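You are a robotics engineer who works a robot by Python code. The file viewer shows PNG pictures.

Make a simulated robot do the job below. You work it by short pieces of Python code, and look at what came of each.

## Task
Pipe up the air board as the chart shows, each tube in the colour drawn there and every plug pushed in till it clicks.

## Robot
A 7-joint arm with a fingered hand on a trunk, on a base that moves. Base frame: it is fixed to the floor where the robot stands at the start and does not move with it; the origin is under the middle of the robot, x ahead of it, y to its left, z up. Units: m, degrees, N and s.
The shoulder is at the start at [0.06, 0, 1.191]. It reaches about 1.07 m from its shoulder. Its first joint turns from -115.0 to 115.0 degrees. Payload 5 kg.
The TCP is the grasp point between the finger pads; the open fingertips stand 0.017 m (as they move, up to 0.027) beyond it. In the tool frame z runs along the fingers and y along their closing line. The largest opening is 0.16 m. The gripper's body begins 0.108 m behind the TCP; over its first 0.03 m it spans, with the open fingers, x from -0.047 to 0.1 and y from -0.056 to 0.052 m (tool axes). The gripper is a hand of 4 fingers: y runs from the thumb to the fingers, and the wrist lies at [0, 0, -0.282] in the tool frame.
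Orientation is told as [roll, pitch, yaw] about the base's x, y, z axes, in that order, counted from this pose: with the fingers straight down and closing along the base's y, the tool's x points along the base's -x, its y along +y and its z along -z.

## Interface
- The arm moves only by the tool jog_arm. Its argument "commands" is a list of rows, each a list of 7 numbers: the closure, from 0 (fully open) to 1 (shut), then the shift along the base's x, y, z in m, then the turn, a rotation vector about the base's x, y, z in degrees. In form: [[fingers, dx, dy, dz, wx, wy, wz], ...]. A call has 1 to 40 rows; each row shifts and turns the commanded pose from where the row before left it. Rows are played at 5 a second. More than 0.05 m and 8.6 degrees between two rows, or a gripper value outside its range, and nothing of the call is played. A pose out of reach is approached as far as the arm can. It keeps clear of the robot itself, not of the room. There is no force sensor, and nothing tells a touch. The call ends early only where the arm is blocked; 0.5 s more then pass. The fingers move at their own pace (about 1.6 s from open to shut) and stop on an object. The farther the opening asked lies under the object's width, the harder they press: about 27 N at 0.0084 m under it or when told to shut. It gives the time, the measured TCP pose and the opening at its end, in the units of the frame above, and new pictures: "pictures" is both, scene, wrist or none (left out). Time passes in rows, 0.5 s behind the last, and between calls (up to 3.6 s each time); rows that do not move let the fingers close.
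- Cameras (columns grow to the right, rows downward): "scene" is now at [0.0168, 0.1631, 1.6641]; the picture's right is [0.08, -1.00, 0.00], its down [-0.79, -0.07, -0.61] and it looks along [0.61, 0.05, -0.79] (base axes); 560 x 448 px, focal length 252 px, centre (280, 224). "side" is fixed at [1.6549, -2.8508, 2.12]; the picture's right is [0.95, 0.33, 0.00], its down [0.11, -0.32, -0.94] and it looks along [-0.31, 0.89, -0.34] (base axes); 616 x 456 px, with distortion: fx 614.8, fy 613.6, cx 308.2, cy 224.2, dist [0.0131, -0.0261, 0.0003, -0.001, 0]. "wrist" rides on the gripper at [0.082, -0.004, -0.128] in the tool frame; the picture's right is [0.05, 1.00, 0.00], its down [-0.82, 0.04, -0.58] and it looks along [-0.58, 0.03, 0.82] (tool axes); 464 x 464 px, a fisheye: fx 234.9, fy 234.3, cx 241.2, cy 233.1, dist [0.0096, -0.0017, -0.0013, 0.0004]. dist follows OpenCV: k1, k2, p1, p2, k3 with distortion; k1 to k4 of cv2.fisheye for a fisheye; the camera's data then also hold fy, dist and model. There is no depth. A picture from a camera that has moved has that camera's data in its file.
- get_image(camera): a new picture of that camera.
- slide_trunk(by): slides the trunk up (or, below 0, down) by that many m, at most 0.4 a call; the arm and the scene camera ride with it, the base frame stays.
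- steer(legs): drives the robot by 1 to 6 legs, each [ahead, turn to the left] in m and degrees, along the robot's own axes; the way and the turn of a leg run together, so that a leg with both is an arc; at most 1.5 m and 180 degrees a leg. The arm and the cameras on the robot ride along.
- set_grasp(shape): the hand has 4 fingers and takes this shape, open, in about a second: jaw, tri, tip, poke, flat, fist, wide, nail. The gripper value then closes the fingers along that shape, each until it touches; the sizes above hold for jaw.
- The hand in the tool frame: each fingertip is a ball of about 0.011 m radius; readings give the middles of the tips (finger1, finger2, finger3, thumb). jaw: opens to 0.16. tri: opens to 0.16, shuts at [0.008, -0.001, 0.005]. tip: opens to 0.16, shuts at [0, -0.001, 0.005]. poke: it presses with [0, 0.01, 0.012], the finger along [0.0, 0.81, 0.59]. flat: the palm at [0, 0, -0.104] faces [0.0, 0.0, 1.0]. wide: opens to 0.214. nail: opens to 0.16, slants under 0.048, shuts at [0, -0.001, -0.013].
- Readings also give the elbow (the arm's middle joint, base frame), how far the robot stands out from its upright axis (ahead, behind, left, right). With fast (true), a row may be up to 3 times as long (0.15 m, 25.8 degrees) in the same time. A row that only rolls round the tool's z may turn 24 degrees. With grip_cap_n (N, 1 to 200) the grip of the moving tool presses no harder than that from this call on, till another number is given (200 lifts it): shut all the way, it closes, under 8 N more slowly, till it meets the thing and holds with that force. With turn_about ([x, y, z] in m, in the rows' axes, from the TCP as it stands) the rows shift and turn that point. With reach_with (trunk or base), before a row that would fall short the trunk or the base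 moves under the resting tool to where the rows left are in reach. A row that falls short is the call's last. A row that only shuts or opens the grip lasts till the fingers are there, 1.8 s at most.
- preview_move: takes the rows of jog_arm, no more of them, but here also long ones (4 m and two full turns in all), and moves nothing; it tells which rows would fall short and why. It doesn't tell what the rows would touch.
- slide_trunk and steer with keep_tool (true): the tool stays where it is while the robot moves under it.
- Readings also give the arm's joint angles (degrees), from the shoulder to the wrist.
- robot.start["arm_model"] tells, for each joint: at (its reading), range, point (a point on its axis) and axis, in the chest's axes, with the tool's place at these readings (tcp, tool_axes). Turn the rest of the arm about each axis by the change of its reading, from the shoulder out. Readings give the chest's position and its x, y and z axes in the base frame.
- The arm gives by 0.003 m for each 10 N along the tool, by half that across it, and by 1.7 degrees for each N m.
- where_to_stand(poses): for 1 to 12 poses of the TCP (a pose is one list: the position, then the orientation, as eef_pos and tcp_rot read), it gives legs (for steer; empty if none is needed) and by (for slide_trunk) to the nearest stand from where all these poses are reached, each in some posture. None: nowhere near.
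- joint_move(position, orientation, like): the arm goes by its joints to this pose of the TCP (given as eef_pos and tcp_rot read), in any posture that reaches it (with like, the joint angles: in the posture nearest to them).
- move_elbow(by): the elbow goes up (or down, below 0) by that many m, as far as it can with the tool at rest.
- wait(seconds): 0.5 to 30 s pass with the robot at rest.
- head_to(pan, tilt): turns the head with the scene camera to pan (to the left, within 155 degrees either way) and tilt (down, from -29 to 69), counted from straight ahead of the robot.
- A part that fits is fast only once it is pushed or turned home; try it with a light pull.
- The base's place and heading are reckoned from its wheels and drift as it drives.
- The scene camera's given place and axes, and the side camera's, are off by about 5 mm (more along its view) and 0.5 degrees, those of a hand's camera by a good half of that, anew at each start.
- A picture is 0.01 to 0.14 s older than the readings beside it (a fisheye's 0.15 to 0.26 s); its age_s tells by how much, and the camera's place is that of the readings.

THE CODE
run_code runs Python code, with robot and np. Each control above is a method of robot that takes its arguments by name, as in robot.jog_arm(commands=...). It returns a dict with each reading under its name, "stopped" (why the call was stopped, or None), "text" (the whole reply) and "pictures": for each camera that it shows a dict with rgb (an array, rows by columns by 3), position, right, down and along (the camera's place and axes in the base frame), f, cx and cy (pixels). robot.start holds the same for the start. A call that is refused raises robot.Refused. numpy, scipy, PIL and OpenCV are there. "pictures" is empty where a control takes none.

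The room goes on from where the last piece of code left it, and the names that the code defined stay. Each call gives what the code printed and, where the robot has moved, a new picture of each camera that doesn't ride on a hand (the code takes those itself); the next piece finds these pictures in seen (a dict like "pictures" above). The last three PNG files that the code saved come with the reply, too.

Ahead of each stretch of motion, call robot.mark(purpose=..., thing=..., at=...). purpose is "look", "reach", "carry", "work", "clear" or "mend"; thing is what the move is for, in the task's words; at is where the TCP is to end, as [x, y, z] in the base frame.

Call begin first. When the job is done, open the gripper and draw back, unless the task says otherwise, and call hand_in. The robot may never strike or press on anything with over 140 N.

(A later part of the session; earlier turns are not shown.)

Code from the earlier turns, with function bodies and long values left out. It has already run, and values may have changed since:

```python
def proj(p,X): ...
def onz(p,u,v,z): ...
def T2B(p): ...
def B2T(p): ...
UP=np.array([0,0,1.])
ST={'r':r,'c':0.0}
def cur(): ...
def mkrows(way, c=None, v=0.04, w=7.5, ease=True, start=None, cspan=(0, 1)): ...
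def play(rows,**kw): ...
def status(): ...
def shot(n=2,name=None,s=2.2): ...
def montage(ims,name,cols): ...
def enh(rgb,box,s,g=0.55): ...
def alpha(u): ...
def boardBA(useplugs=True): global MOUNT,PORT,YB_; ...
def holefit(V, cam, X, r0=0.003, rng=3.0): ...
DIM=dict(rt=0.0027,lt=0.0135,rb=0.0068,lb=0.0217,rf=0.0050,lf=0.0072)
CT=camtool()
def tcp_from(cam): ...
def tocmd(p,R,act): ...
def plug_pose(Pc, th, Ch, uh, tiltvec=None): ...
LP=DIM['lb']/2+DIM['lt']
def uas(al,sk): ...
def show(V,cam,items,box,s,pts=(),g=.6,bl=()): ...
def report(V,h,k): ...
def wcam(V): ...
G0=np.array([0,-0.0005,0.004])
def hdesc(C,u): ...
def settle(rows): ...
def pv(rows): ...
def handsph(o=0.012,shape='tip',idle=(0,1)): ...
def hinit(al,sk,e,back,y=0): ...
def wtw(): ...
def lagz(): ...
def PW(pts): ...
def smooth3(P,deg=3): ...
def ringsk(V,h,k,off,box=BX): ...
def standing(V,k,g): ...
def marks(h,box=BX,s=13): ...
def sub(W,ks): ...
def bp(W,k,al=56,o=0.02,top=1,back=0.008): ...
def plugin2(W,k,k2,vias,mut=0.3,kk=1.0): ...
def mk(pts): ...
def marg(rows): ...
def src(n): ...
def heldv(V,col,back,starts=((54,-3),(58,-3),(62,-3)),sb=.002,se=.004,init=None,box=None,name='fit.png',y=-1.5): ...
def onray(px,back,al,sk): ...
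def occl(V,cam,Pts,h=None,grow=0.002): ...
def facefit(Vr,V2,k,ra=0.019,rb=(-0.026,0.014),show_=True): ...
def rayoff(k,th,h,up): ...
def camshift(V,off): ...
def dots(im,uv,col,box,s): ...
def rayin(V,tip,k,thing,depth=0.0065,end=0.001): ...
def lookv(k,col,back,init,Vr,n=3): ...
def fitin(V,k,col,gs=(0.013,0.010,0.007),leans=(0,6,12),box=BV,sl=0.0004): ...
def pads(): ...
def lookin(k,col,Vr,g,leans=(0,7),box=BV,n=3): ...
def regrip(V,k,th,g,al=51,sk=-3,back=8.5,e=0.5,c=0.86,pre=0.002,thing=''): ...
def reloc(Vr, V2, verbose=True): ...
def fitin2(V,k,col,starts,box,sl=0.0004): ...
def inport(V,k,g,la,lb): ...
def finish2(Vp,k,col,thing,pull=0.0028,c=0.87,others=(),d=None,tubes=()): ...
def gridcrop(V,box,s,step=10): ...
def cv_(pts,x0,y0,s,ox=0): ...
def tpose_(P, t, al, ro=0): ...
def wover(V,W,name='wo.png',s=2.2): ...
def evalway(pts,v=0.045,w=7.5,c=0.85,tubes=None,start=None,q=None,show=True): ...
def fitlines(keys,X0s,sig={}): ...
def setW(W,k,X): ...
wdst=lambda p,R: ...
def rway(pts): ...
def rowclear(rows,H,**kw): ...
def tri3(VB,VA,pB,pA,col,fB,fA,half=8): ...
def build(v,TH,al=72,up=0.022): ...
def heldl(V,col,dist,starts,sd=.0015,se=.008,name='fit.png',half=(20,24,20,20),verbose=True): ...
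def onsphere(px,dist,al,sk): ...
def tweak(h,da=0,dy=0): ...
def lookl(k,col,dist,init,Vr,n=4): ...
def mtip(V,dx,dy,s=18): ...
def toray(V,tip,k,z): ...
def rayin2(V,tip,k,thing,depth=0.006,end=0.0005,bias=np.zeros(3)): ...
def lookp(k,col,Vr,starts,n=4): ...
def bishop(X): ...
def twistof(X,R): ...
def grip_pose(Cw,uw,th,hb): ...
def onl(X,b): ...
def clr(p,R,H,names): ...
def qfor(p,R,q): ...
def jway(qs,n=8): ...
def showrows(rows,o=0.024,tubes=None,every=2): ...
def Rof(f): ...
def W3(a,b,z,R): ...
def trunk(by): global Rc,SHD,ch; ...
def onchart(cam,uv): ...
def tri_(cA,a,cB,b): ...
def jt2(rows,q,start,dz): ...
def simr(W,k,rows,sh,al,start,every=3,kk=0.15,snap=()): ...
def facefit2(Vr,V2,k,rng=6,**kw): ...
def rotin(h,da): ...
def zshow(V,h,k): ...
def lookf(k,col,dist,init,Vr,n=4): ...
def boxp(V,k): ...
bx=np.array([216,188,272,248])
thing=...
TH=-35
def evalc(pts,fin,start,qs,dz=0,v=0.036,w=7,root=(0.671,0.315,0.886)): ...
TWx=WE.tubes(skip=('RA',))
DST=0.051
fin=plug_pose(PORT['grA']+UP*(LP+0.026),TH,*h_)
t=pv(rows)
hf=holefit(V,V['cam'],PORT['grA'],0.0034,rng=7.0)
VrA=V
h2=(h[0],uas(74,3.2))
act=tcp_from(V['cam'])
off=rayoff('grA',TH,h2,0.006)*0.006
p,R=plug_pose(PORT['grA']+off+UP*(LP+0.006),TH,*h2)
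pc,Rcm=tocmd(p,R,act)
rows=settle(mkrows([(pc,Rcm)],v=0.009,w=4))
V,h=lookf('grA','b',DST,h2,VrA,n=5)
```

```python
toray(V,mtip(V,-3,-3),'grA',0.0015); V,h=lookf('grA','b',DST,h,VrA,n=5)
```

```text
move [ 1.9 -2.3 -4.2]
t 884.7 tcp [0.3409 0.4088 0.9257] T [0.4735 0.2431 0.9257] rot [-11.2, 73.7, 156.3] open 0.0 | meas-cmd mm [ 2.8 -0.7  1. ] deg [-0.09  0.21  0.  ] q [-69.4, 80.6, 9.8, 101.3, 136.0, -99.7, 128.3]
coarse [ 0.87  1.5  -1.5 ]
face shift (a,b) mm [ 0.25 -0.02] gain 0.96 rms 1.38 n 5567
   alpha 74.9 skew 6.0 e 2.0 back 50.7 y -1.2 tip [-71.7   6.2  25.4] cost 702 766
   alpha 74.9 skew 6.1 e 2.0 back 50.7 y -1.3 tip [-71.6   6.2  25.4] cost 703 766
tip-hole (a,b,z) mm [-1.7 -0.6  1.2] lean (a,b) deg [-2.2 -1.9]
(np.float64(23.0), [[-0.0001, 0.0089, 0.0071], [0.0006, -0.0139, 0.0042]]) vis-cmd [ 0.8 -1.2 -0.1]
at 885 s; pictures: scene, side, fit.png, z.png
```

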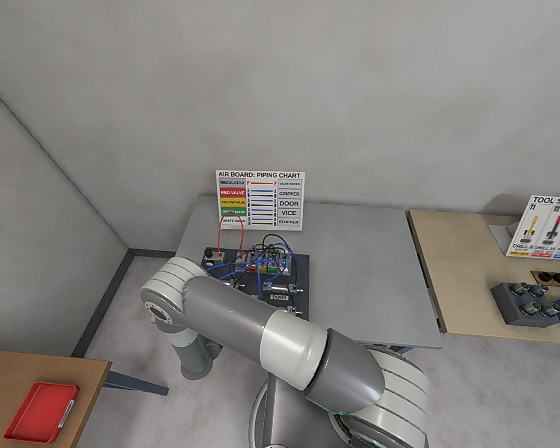

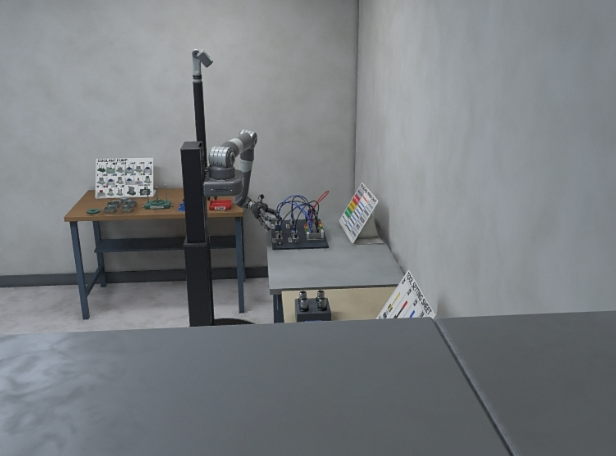

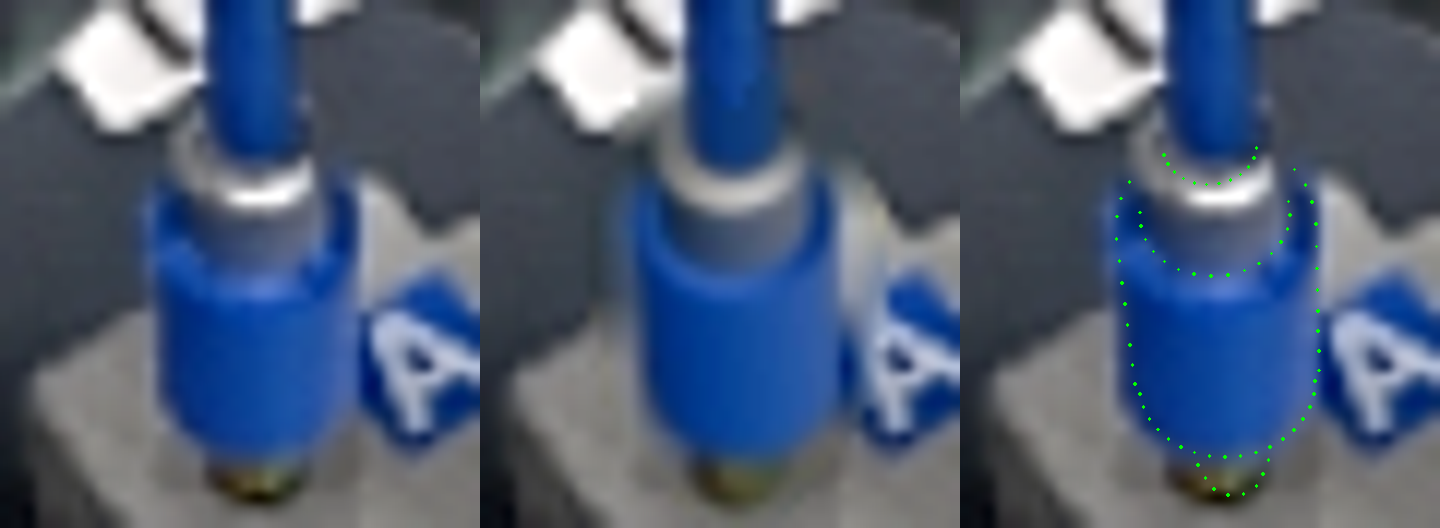

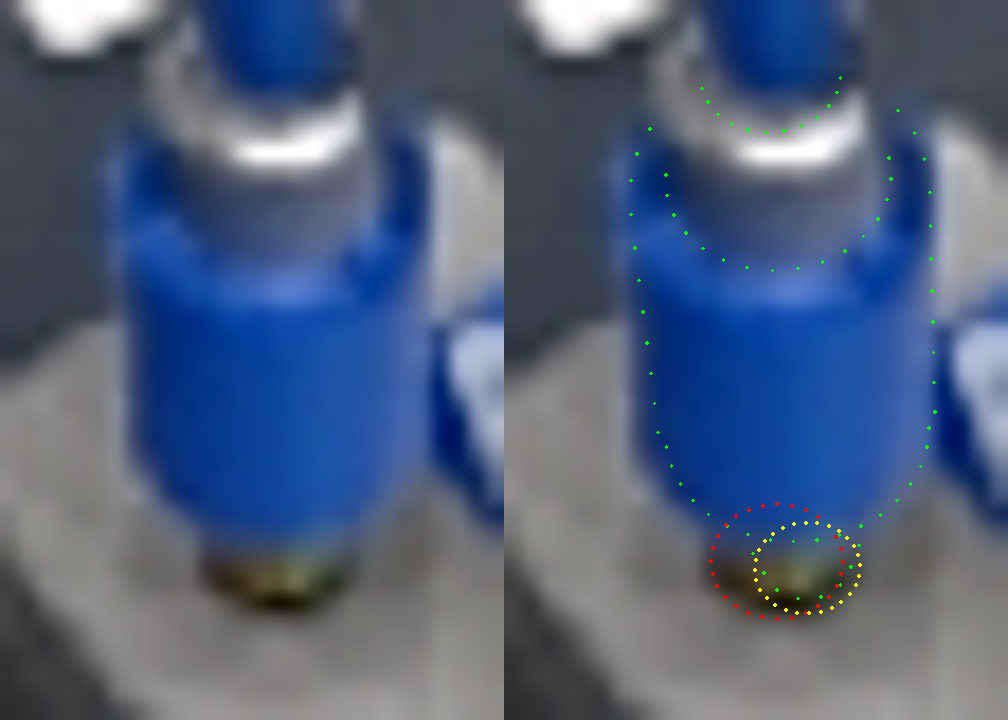

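```python
tip=mtip(V,-26,-4); print(np.round(B2T(tip-PORT['grA'])*1e3,1)); rayin2(V,tip,'grA',thing,depth=0.007,end=0.0003)
robot.get_image(camera='wrist'); V=shot(5,'w.png'); V['cam']=wcam(V); V['h']=inport(V,'grA',0.008,0,0); facefit2(VrA,V,'grA',show_=False)
f=fitin2(V,'grA','b',[(0.007,0,0),(0.010,0,6),(0.010,-6,0)],boxp(V,'grA'),sl=0.0003); print('dist',np.linalg.norm(f['C']-G0),pads())
```

```text
[-0.8  0.3  1.2]
t 886.2 tcp [0.3413 0.4093 0.9185] T [0.4741 0.2434 0.9185] rot [-11.3, 73.8, 156.1] open 0.0 | meas-cmd mm [ 2.2 -0.1  2. ] deg [-0.11  0.11 -0.1 ] q [-69.5, 81.8, 9.6, 100.1, 135.7, -99.5, 128.1]
coarse [0.88 0.75 0.  ]
face shift (a,b) mm [ 0.4  -0.36] gain 0.95 rms 1.47 n 5096
gap 10.6 lean(a,b) [ 0.7 -2.4] alpha 72.2 skew 4.7 e -2.1 back 46.2 y -0.1 tip [-67.6   5.2  23.5] cost 562
gap 10.4 lean(a,b) [ 0.6 -2.3] alpha 72.3 skew 4.7 e -1.9 back 46.4 y -0.2 tip [-67.8   5.2  23.7] cost 563
gap 9.1 lean(a,b) [-3.6  0.7] alpha 77.4 skew 4.7 e 4.2 back 47.6 y -0.1 tip [-69.1   5.3  23.8] cost 1040
dist 0.04625132631285906 (np.float64(23.0), [[-0.0001, 0.0089, 0.0071], [0.0006, -0.0139, 0.0042]])
at 886 s; pictures: scene, side, w.png, fit.png
```

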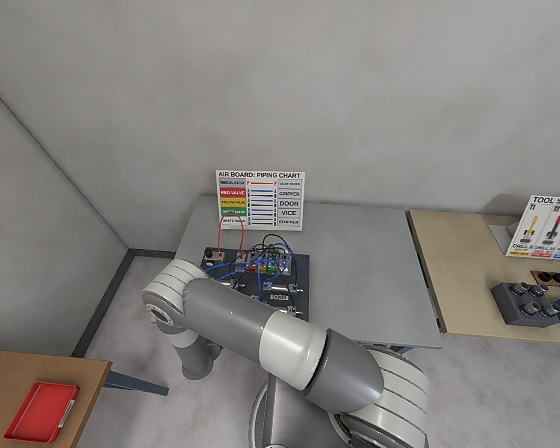

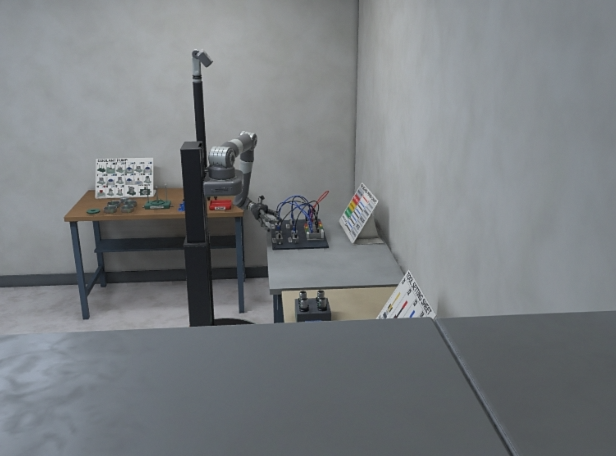

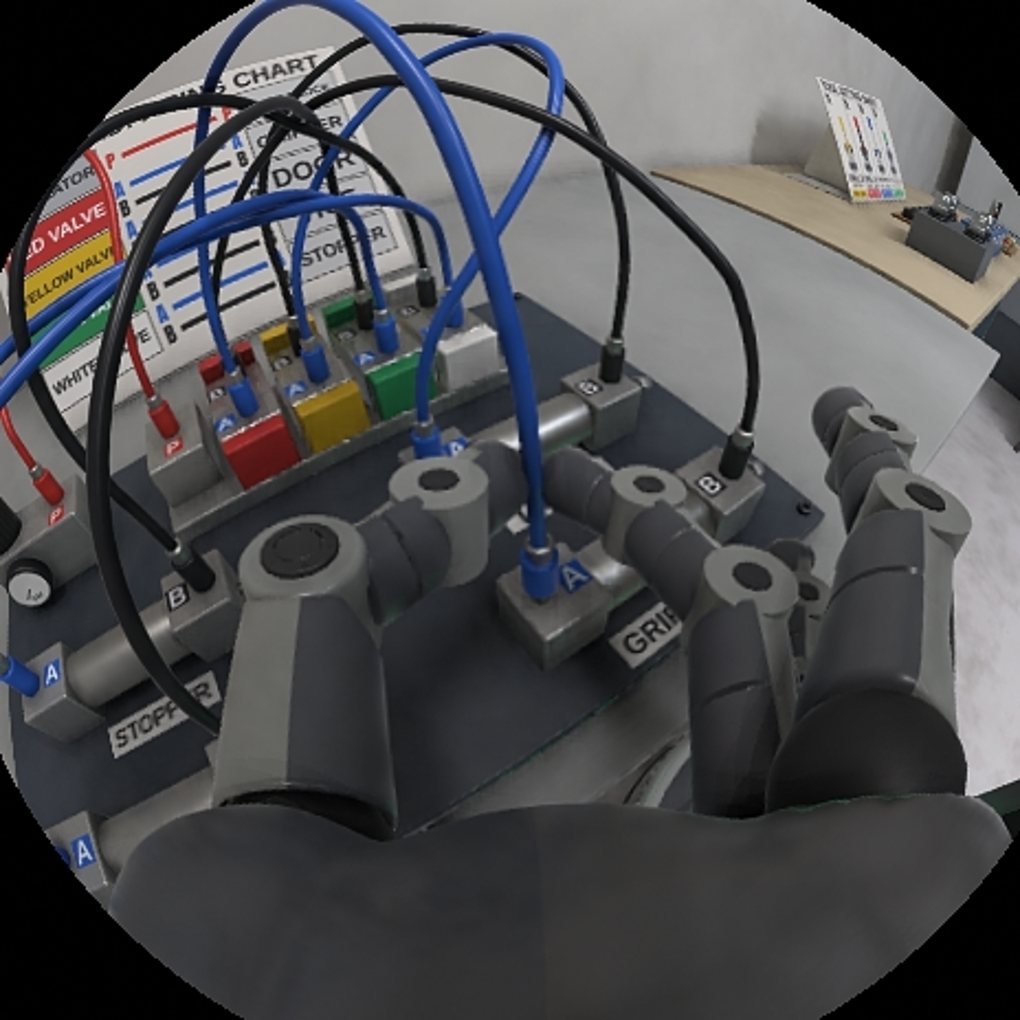

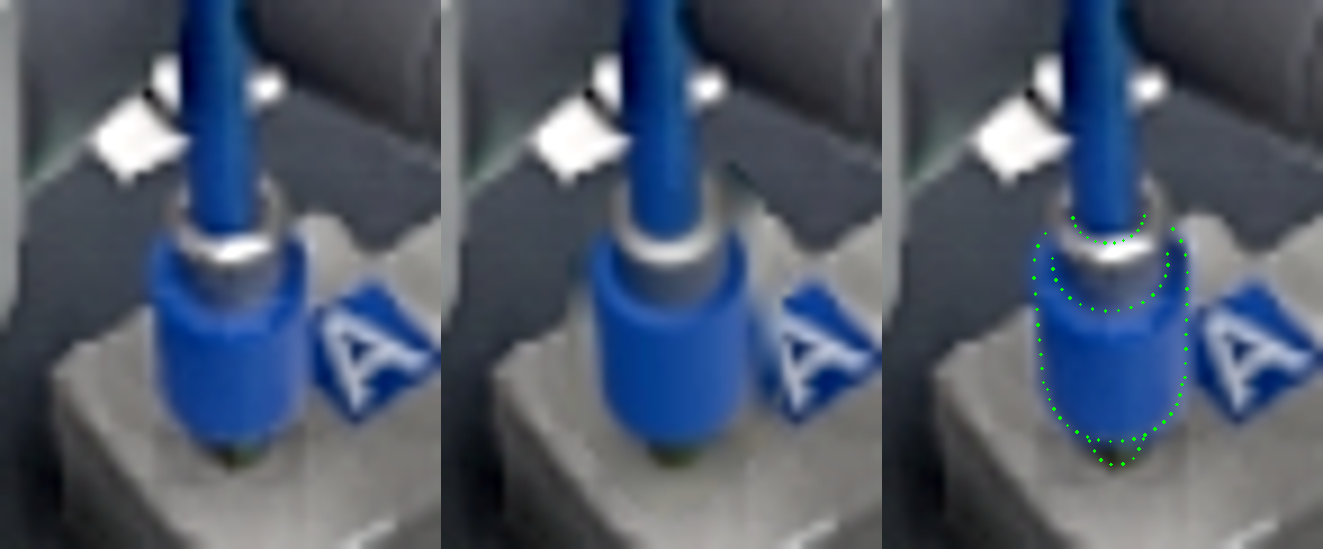

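```python
Vprev=V; play([[1,0,0,-0.00125,0,0,0]]*2); status()
robot.get_image(camera='wrist'); V=shot(5); V['cam']=wcam(V); V['h']=inport(V,'grA',0.008,0,0); facefit2(VrA,V,'grA',show_=False)
f=fitin2(V,'grA','b',[(0.007,0,0),(0.010,1,-2),(0.009,-3,0)],boxp(V,'grA'),sl=0.0003); print('dist',np.linalg.norm(f['C']-G0),pads())
```

```text
t 886.9 tcp [0.3413 0.4085 0.9159] T [0.4738 0.2427 0.9159] rot [-11.4, 73.8, 156.1] open 0.0 | meas-cmd mm [ 2.2 -0.9  1.9] deg [-0.08  0.1  -0.01] q [-69.5, 82.0, 9.5, 99.8, 135.7, -99.4, 128.1]
coarse [0.9  2.25 1.5 ]
face shift (a,b) mm [-0.12 -0.15] gain 0.96 rms 1.38 n 4919
gap 9.4 lean(a,b) [ 1.9 -2.3] alpha 71.2 skew 3.9 e -3.0 back 45.4 y 0.5 tip [-66.9   4.7  23.5] cost 611
gap 9.6 lean(a,b) [ 2.  -2.3] alpha 71.2 skew 3.9 e -3.2 back 45.3 y 0.4 tip [-66.7   4.7  23.4] cost 611
gap 9.6 lean(a,b) [-1.3  0.1] alpha 75.3 skew 3.9 e 1.6 back 45.4 y 0.4 tip [-66.8   4.6  23.2] cost 1018
dist 0.04554787840351195 (np.float64(23.0), [[-0.0001, 0.0089, 0.0071], [0.0006, -0.0139, 0.0042]])
at 887 s; pictures: scene, side, fit.png
```

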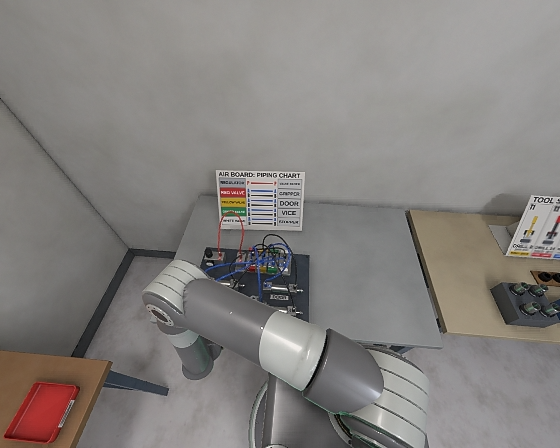

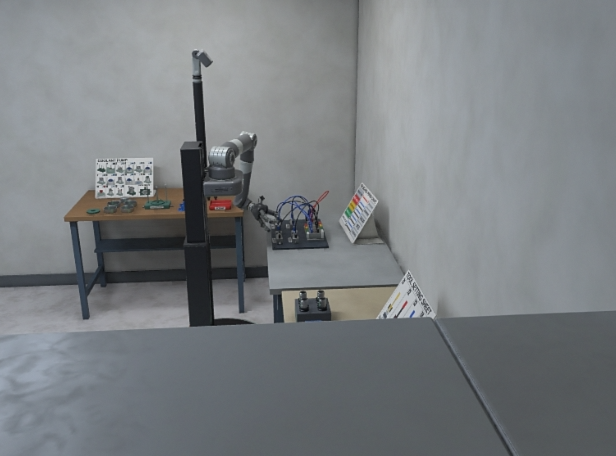

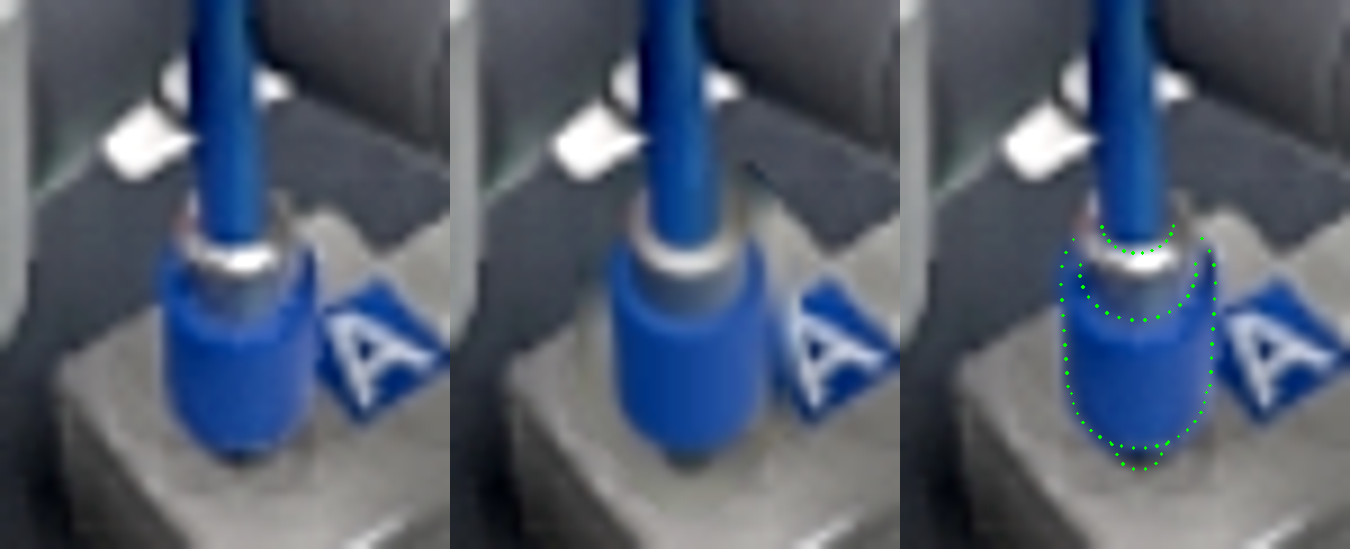

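```python
act=tcp_from(V['cam']); hb=hinit(53,-2,0.8,10,-1.0); p,R=plug_pose(PORT['grA']+UP*(0.0085+DIM['lb']/2),TH,*hb); pc,Rcm=tocmd(p,R,act); pc=pc+UP*0.001
r0=[[0.96,0,0,0.001,0,0,0],[0.92,0,0,0,0,0,0],[0.87,0,0,0,0,0,0]]; st=(ST['cmd'][0]+UP*0.001,ST['cmd'][1]); c0=ST['c']; ST['c']=0.87
rows=r0+settle(mkrows([(pc,Rcm)],c=0.78,v=0.011,w=5,start=st,cspan=(0,.4))); ST['c']=c0
print(rowclear(rows,handsph(0.036),tubes=TWx)[3:],marg(rows)[0],pv(rows))
robot.mark(purpose='reach',thing="blue tube's plug at GRIPPER A",at=[float(x) for x in p])
play(rows); status(); print(pads())
robot.get_image(camera='wrist'); V2=shot(4,'w.png'); V2['cam']=wcam(V2); V2['h']=inport(V2,'grA',0.009,0,0); facefit2(VrA,V2,'grA')
f=fitin2(V2,'grA','b',[(0.009,0,0),(0.009,6,0),(0.009,4,6),(0.009,4,-6)],bx,sl=0.0003)
```

```text
[(23.2, 'GB', 'th2'), (24.5, 'GB', 'th2'), (25.9, 'GB', 'th2'), (27.0, 'grAh', 'f2n'), (19.5, 'grAh', 'f2n'), (15.8, 'grAh', 'f2n'), (15.8, 'grAh', 'f2n')] [ 42.0103  72.6256 128.8863  37.1632  27.7973  64.3611  43.6418] every row is in reach
t 889.6 tcp [0.3411 0.407  0.8808] T [0.473  0.2414 0.8808] rot [2.9, 53.0, 171.9] open 0.0345 | meas-cmd mm [ 2.3 -0.4  0.9] deg [ 0.18 -0.04  0.21] q [-54.8, 75.5, 17.9, 110.1, 115.8, -83.2, 118.2]
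(np.float64(58.0), [[0.0007, 0.028, 0.0061], [-0.0002, -0.03, 0.0043]])
coarse [0.86 2.25 0.75]
face shift (a,b) mm [-0.54  0.46] gain 0.85 rms 1.76 n 3931
gap 6.7 lean(a,b) [3.2 2.5] alpha 51.8 skew -5.7 e 0.6 back 12.2 y 1.7 tip [-28.4  -2.4  27.1] cost 860
gap 10.2 lean(a,b) [6.  0.6] alpha 48.4 skew -5.6 e -1.2 back 8.7 y 1.3 tip [-25.6  -2.4  25. ] cost 924
gap 14.5 lean(a,b) [5.5 2.8] alpha 50.1 skew -7.2 e -0.1 back 4.5 y 2.3 tip [-22.2  -1.8  22.4] cost 1437
gap 6.3 lean(a,b) [3.1 2.6] alpha 52.0 skew -5.6 e 0.8 back 12.7 y 1.8 tip [-28.7  -2.4  27.4] cost 860
at 890 s; pictures: scene, side, w.png, face.png, fit.png
```

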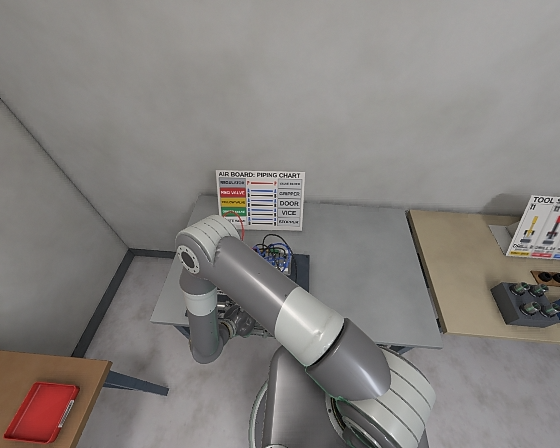

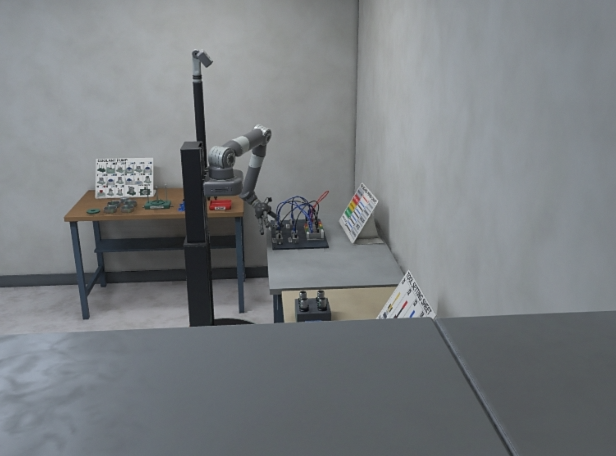

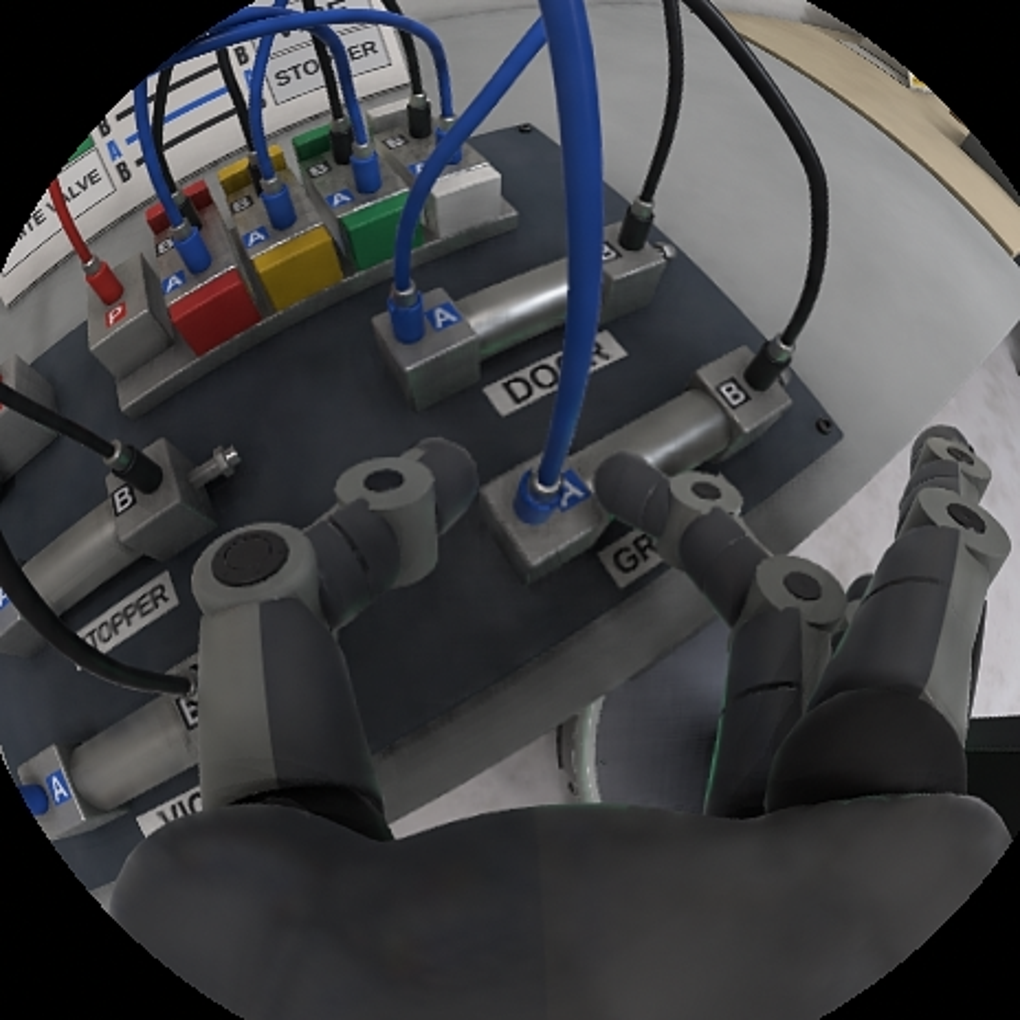

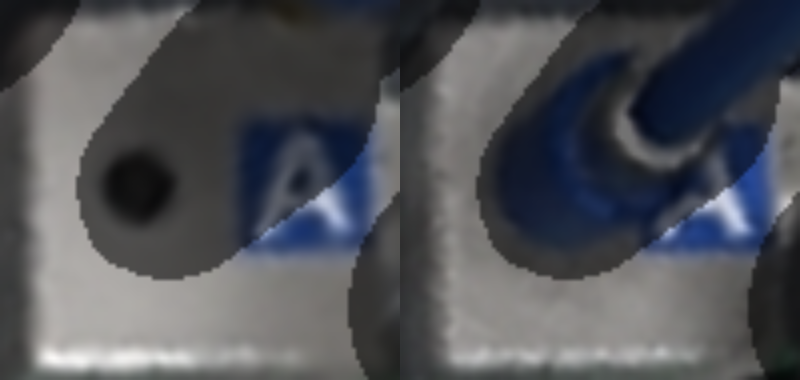

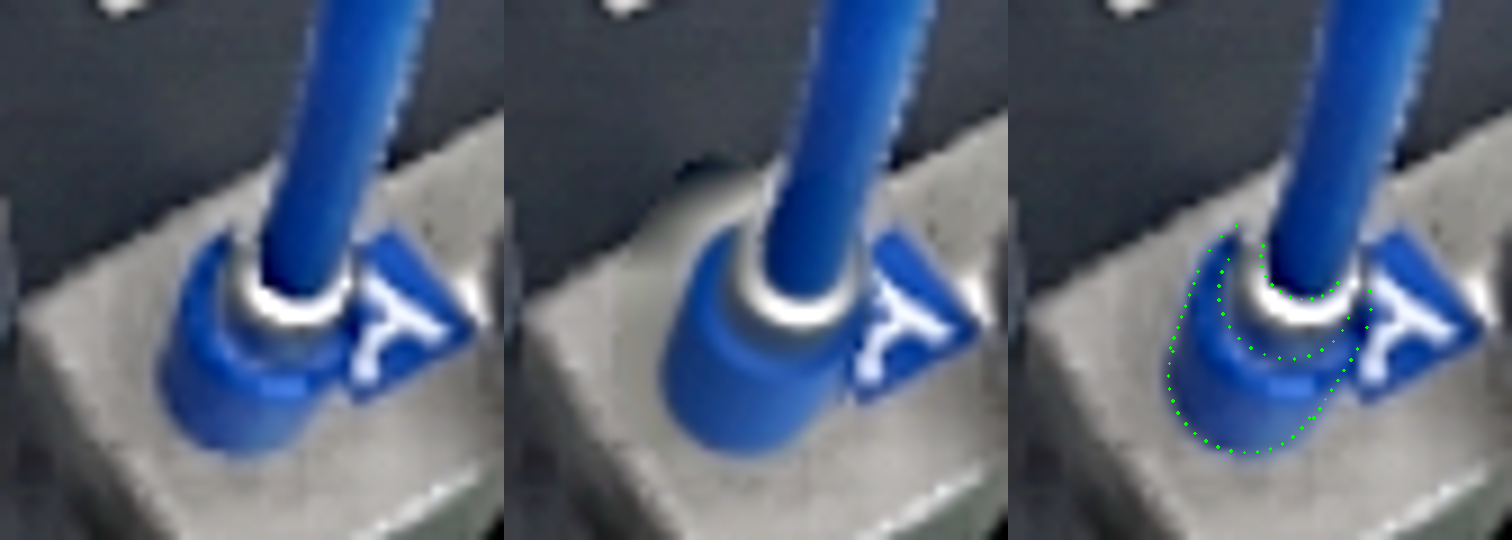

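```python
V=V2; C,u=inport(V,'grA',0.008,4.2,1.8); print(hdesc(C,u)); act=tcp_from(V['cam']); hb=hinit(alpha(u),np.degrees(np.arcsin(u[1])),0.7,8.2,0.0)
d_=act[1]@(C-hb[0]); print(np.round(B2T(d_)*1e3,1))
play([[0.83]+list(map(float,d_))+[0,0,0],[0.86,0,0,0,0,0,0],[1,0,0,0,0,0,0]],grip_cap_n=200); status(); print(pads())
robot.get_image(camera='wrist'); V3=shot(4); V3['cam']=wcam(V3); V3['h']=inport(V3,'grA',0.008,3,1); reloc(V,V3)
f=fitin2(V3,'grA','b',[(0.008,3,2),(0.008,0,0),(0.0095,4,0)],bx,sl=0.0003)
C,u=V3['h']; act=tcp_from(V3['cam']); Gp=(V3['tips'][1]+V3['tips'][3])/2; Ga=C+u*((Gp-C)@u)
print('pinch',np.round(Gp*1e3,1),'axis pt',np.round(Ga*1e3,1),'axis rel port',np.round(B2T(act[0]+act[1]@Ga-PORT['grA'])*1e3,1),'pinch rel port',np.round(B2T(act[0]+act[1]@Gp-PORT['grA'])*1e3,1))
```

```text
alpha 50.6 skew -5.6 e -0.1 back 11.0 y 1.2 tip [-27.3  -2.7  26.3]
[-1.1 -0.5 -2.9]
t 891.2 tcp [0.3408 0.4056 0.8774] T [0.4722 0.2402 0.8774] rot [2.9, 53.0, 171.8] open 0.0155 | meas-cmd mm [ 2.8 -0.9  0.3] deg [ 0.18 -0.04  0.11] q [-54.9, 75.8, 17.8, 110.0, 115.6, -83.0, 118.4]
(np.float64(31.7), [[-0.0003, 0.0132, 0.0042], [0.0003, -0.0184, 0.0023]])
reloc n 110 inliers 93 median 0.15 dv [ 1.22 -0.38  0.92  0.93  0.19  0.45]
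gap 16.7 lean(a,b) [ 4.  -2.4] alpha 47.5 skew -1.9 e -0.1 back -0.6 y -1.0 tip [-17.5  -2.3  19.9] cost 1088
gap 6.4 lean(a,b) [-1.6 -0.5] alpha 53.1 skew -0.4 e 2.8 back 9.5 y -2.0 tip [-25.4  -2.8  26.6] cost 860
gap 14.2 lean(a,b) [ 3.  -4.9] alpha 46.9 skew 0.7 e -0.3 back 1.7 y -2.5 tip [-19.3  -2.6  21.6] cost 749
pinch [ 0.  -2.6  3.2] axis pt [ 0.1 -3.   3.4] axis rel port [-1.5  1.9 27.2] pinch rel port [-1.9  1.7 27.2]
at 891 s; pictures: scene, side, fit.png
```

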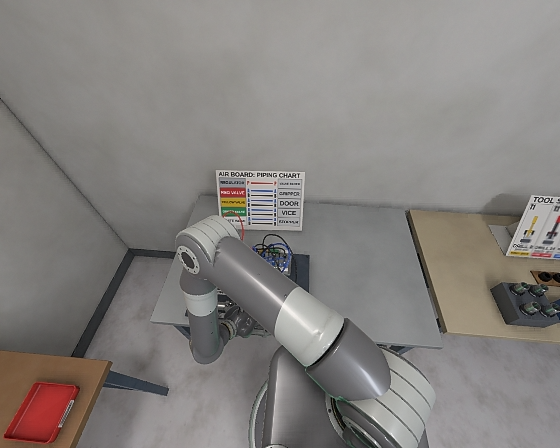

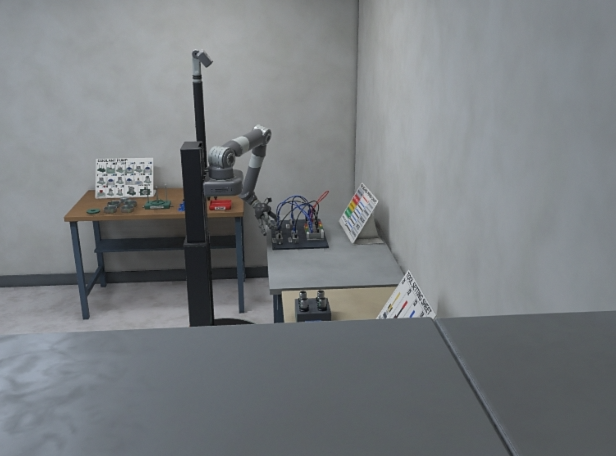

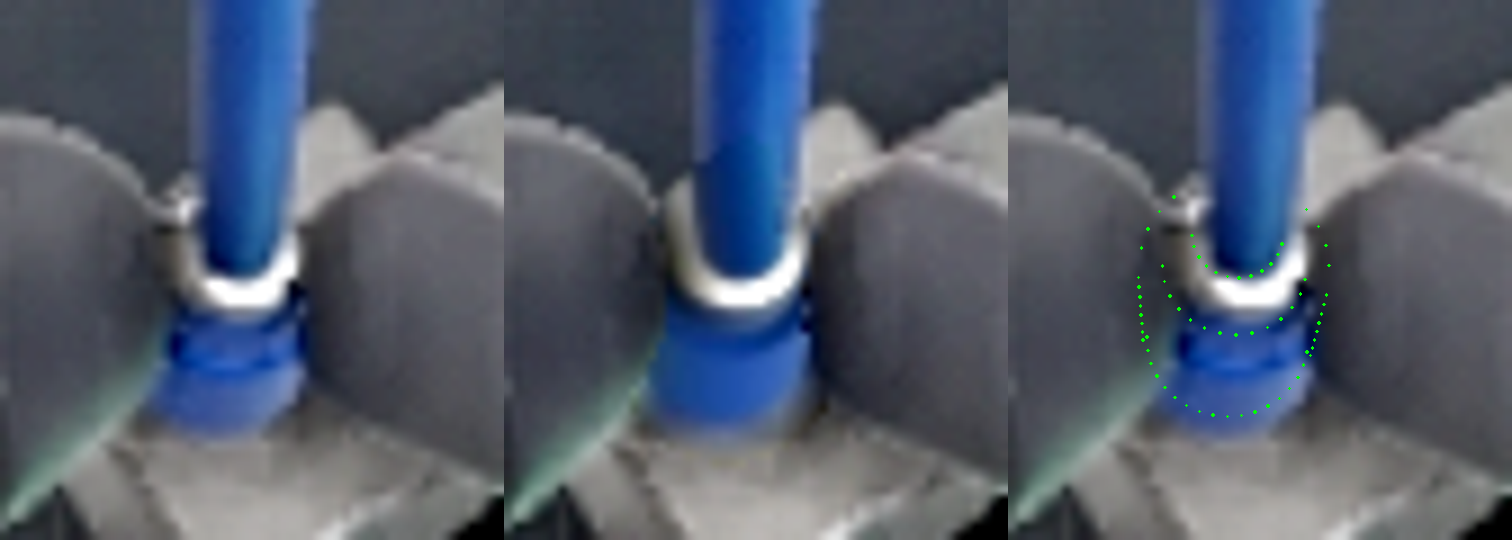

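```python
V=V3; V['h']=standing(V,'grA',0.008); camshift(V,facefit(VrA,V,'grA',show_=False)); act=tcp_from(V['cam']); rel=B2T(act[0]+act[1]@Gp-PORT['grA']); print('pinch rel port',np.round(rel*1e3,1))
thing="blue tube's plug (red valve A to GRIPPER A)"
robot.mark(purpose='work',thing=thing,at=[float(x) for x in act[0]-UP*0.0085])
z_s=cur()[0][2]; ST['l0']=0.0005; dd=T2B(np.clip(-rel*[.5,.5,0],-0.0008,0.0008))
play([[1,float(dd[0]),float(dd[1]),-0.002,0,0,0]]+[[1,0,0,-0.002,0,0,0]]*2); status(); print('down %.1f'%((z_s-cur()[0][2])*1e3),'lag %.1f'%lagz(),pads(),wtw())
robot.get_image(camera='wrist'); V3=shot(2); reloc(V,V3)
print('vis',np.round(B2T(tcp_from(V3['cam'])[0]-tcp_from(V['cam'])[0])*1e3,1))
montage([enh(V['rgb'],bx,9,.6),enh(V3['rgb'],bx,9,.6),show(V3,CT,[standing(V3,'grA',0.0045)],bx,9)],'m.png',3)
```

```text
face shift (a,b) mm [ 0.05 -1.21] gain 0.98 rms 2.38 n 2128
pinch rel port [-1.9  2.9 27.2]
t 892.1 tcp [0.3419 0.4056 0.8742] T [0.4732 0.2398 0.8742] rot [2.8, 53.2, 171.8] open 0.0155 | meas-cmd mm [ 2.9 -0.5  3.1] deg [ 0.21 -0.25  0.19] q [-54.9, 76.3, 17.6, 109.6, 115.3, -82.9, 118.5]
down 3.2 lag 2.6 (np.float64(31.7), [[-0.0003, 0.0132, 0.0042], [0.0003, -0.0184, 0.0023]]) [-0.26  0.2   0.19]
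reloc n 137 inliers 121 median 0.12 dv [ 2.37  0.24 -0.17  1.07  0.18  0.5 ]
vis [ 0.8 -0.4 -3.3]
at 892 s; pictures: scene, side, m.png
```

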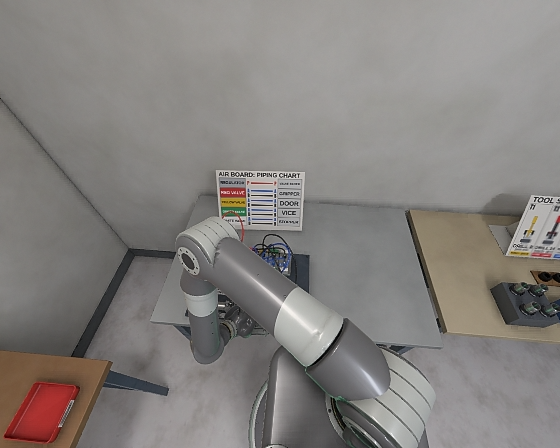

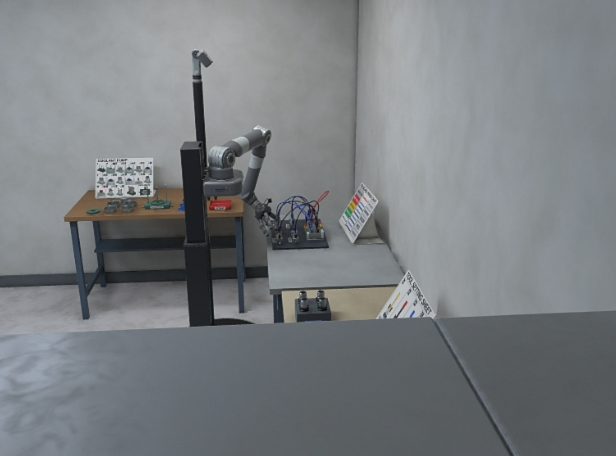

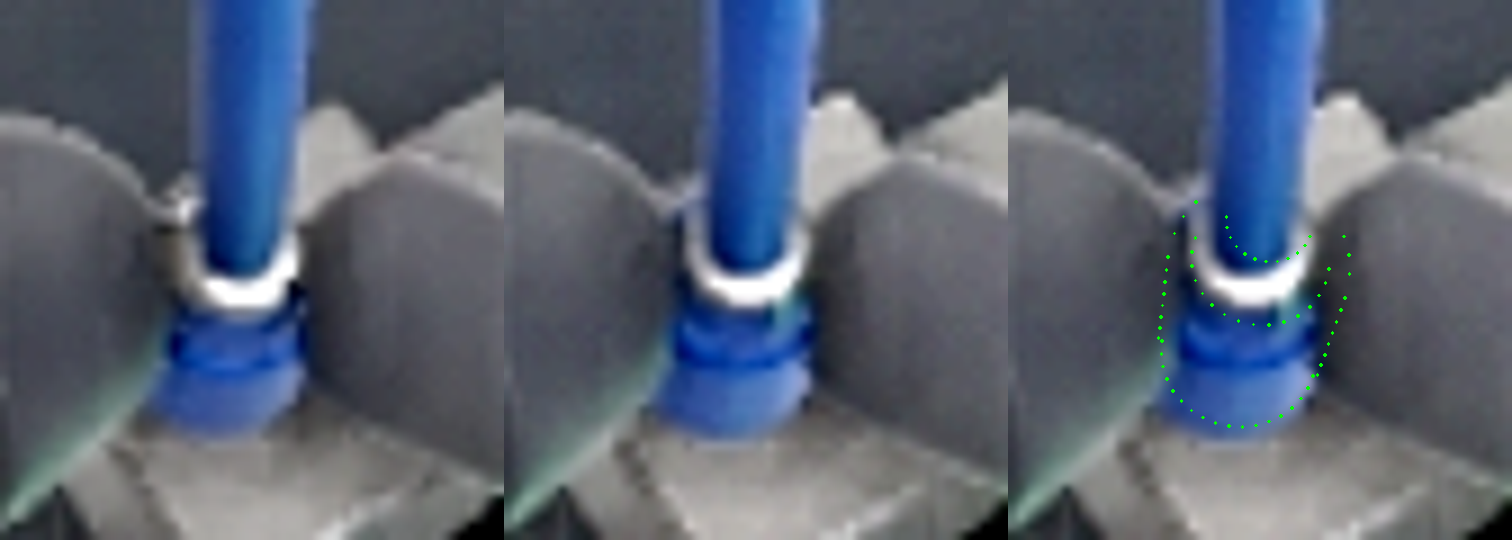

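```python
play([[1,0,0,-0.00235,0,0,0]]*3); status(); print('down %.1f'%((z_s-cur()[0][2])*1e3),'lag %.1f'%lagz(),pads(),wtw())
robot.get_image(camera='wrist'); V4=shot(2); reloc(V3,V4)
print('vis',np.round(B2T(tcp_from(V4['cam'])[0]-tcp_from(V['cam'])[0])*1e3,1))
montage([enh(v['rgb'],bx,9,.6) for v in (V,V3,V4)],'m.png',3)
```

```text
t 893.0 tcp [0.3418 0.4057 0.8691] T [0.4731 0.2399 0.8691] rot [2.9, 53.1, 171.6] open 0.0156 | meas-cmd mm [ 2.8 -0.4  5.1] deg [ 0.16 -0.14 -0.09] q [-55.2, 77.3, 17.3, 108.7, 115.1, -82.7, 118.6]
down 8.3 lag 4.6 (np.float64(31.7), [[-0.0003, 0.0132, 0.0042], [0.0003, -0.0184, 0.0023]]) [-0.19  0.1  -0.09]
reloc n 147 inliers 115 median 0.20 dv [ 0.45 -0.06  2.41  1.13  0.18  0.45]
vis [ 1.  -0.8 -8.4]
at 893 s; pictures: scene, side, m.png
```

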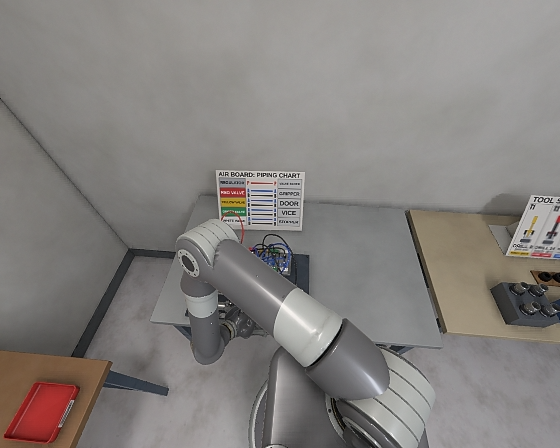

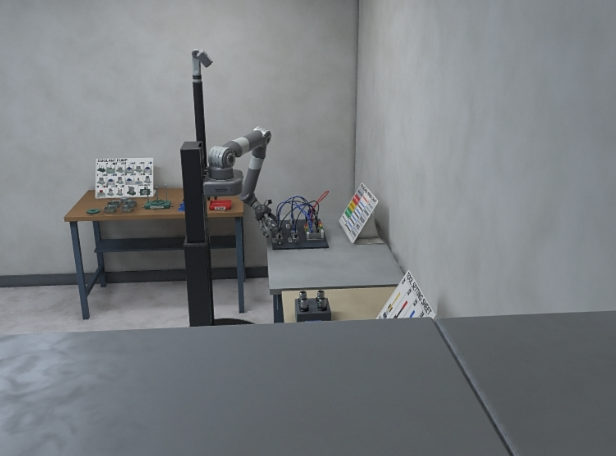

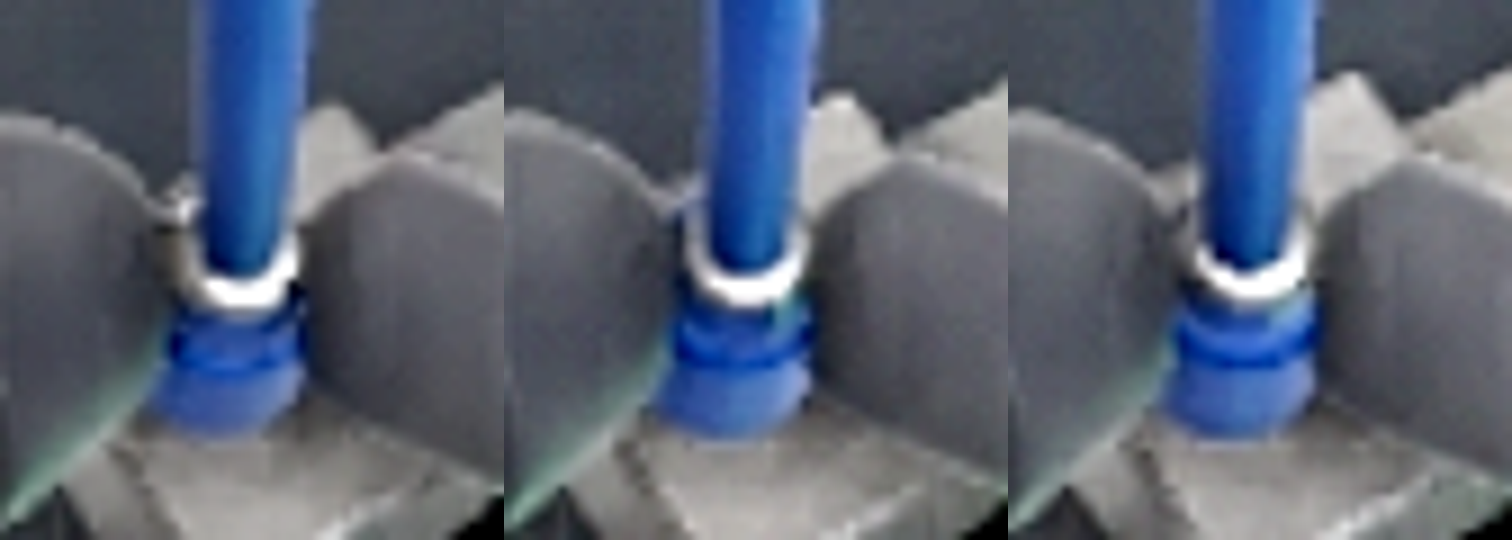

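```python
z1=cur()[0][2]
play([[1,0,0,-0.00125,0,0,0]]*2); status(); print('down %.1f'%((z1-cur()[0][2])*1e3),'lag %.1f'%lagz(),pads(),wtw())
robot.get_image(camera='wrist'); V5=shot(2); reloc(V4,V5)
print('vis',np.round(B2T(tcp_from(V5['cam'])[0]-tcp_from(V4['cam'])[0])*1e3,1))
montage([enh(v['rgb'],bx,9,.6) for v in (V3,V4,V5)],'m.png',3)
```

```text
t 893.6 tcp [0.342  0.4057 0.8687] T [0.4733 0.2398 0.8687] rot [2.8, 53.2, 171.6] open 0.0156 | meas-cmd mm [ 3.  -0.4  7.2] deg [ 0.21 -0.25 -0.01] q [-55.3, 77.4, 17.2, 108.6, 115.1, -82.7, 118.6]
down 0.4 lag 6.7 (np.float64(31.7), [[-0.0003, 0.0132, 0.0042], [0.0003, -0.0184, 0.0023]]) [-0.26  0.2  -0.01]
reloc n 154 inliers 132 median 0.15 dv [0.16 0.5  0.53 1.08 0.07 0.44]
vis [ 0.1  0.1 -2.2]
at 894 s; pictures: scene, side, m.png
```

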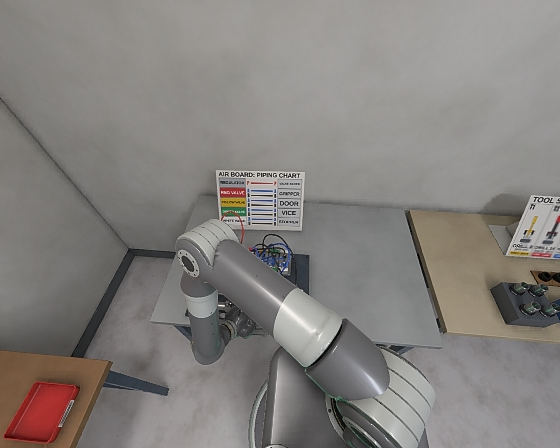

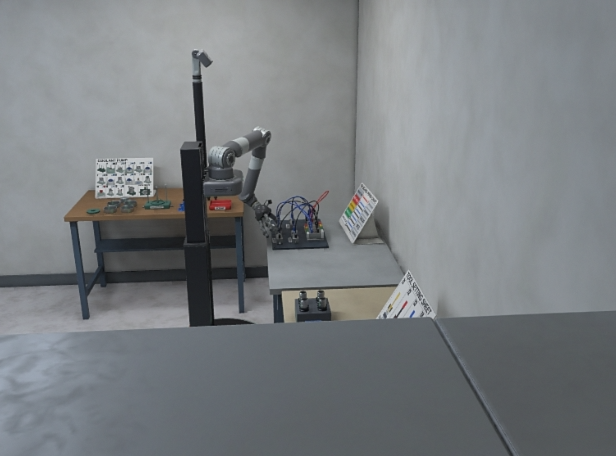

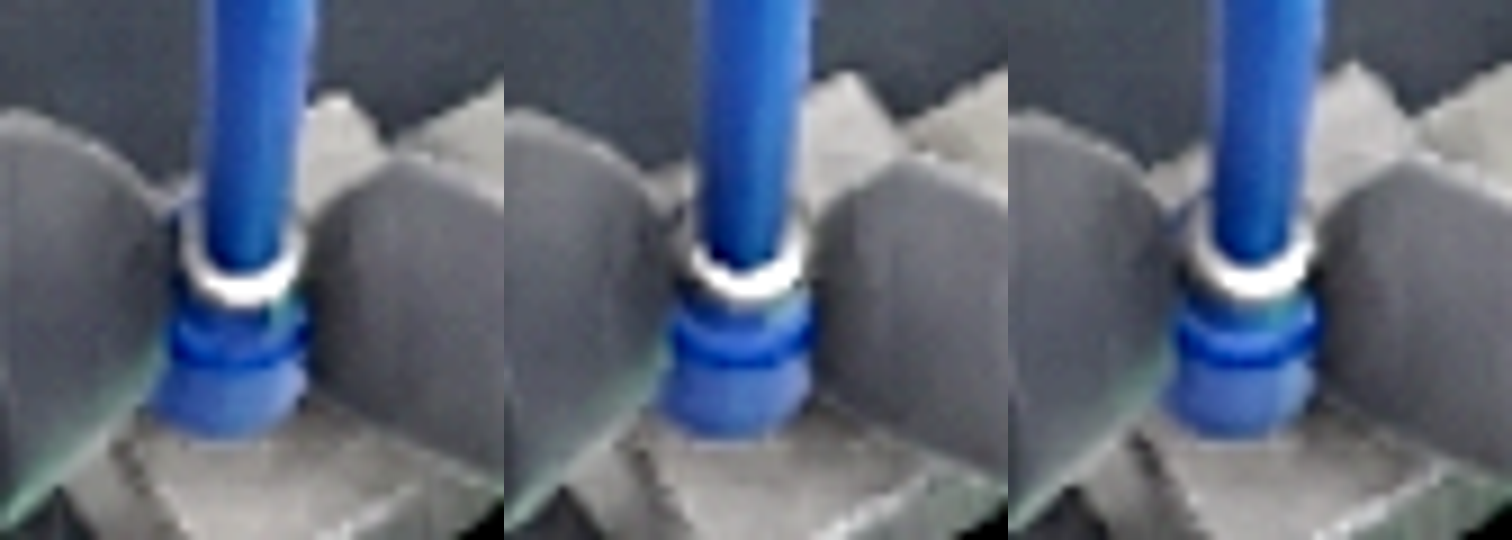

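```python
V5b=shot(2); reloc(V5,V5b); print('vis (rest)',np.round(B2T(tcp_from(V5b['cam'])[0]-tcp_from(V5['cam'])[0])*1e3,1))
z1=cur()[0][2]
play([[1,0,0,-0.0012,0,0,0]]); status(); print('down %.1f'%((z1-cur()[0][2])*1e3),'lag %.1f'%lagz(),pads(),wtw())
robot.get_image(camera='wrist'); Vp=shot(2); reloc(V5b,Vp)
print('vis',np.round(B2T(tcp_from(Vp['cam'])[0]-tcp_from(V5b['cam'])[0])*1e3,1))
montage([enh(v['rgb'],bx,9,.6) for v in (V4,V5b,Vp)],'m.png',3)
```

```text
reloc n 159 inliers 159 median 0.05 dv [0.17 0.51 0.53 1.08 0.07 0.44]
vis (rest) [ 0.  0. -0.]
t 894.3 tcp [0.3416 0.4064 0.8672] T [0.4732 0.2406 0.8672] rot [2.8, 53.2, 171.6] open 0.0157 | meas-cmd mm [2.6 0.3 6.9] deg [ 0.21 -0.25 -0.01] q [-55.3, 77.5, 17.1, 108.5, 115.1, -82.7, 118.6]
down 1.5 lag 6.4 (np.float64(31.7), [[-0.0003, 0.0132, 0.0042], [0.0003, -0.0184, 0.0023]]) [-0.26  0.2  -0.01]
reloc n 158 inliers 157 median 0.09 dv [ 0.68 -0.05  0.96  0.99  0.12  0.42]
vis [ 0.1 -0.2 -0.1]
at 894 s; pictures: scene, side, m.png
```

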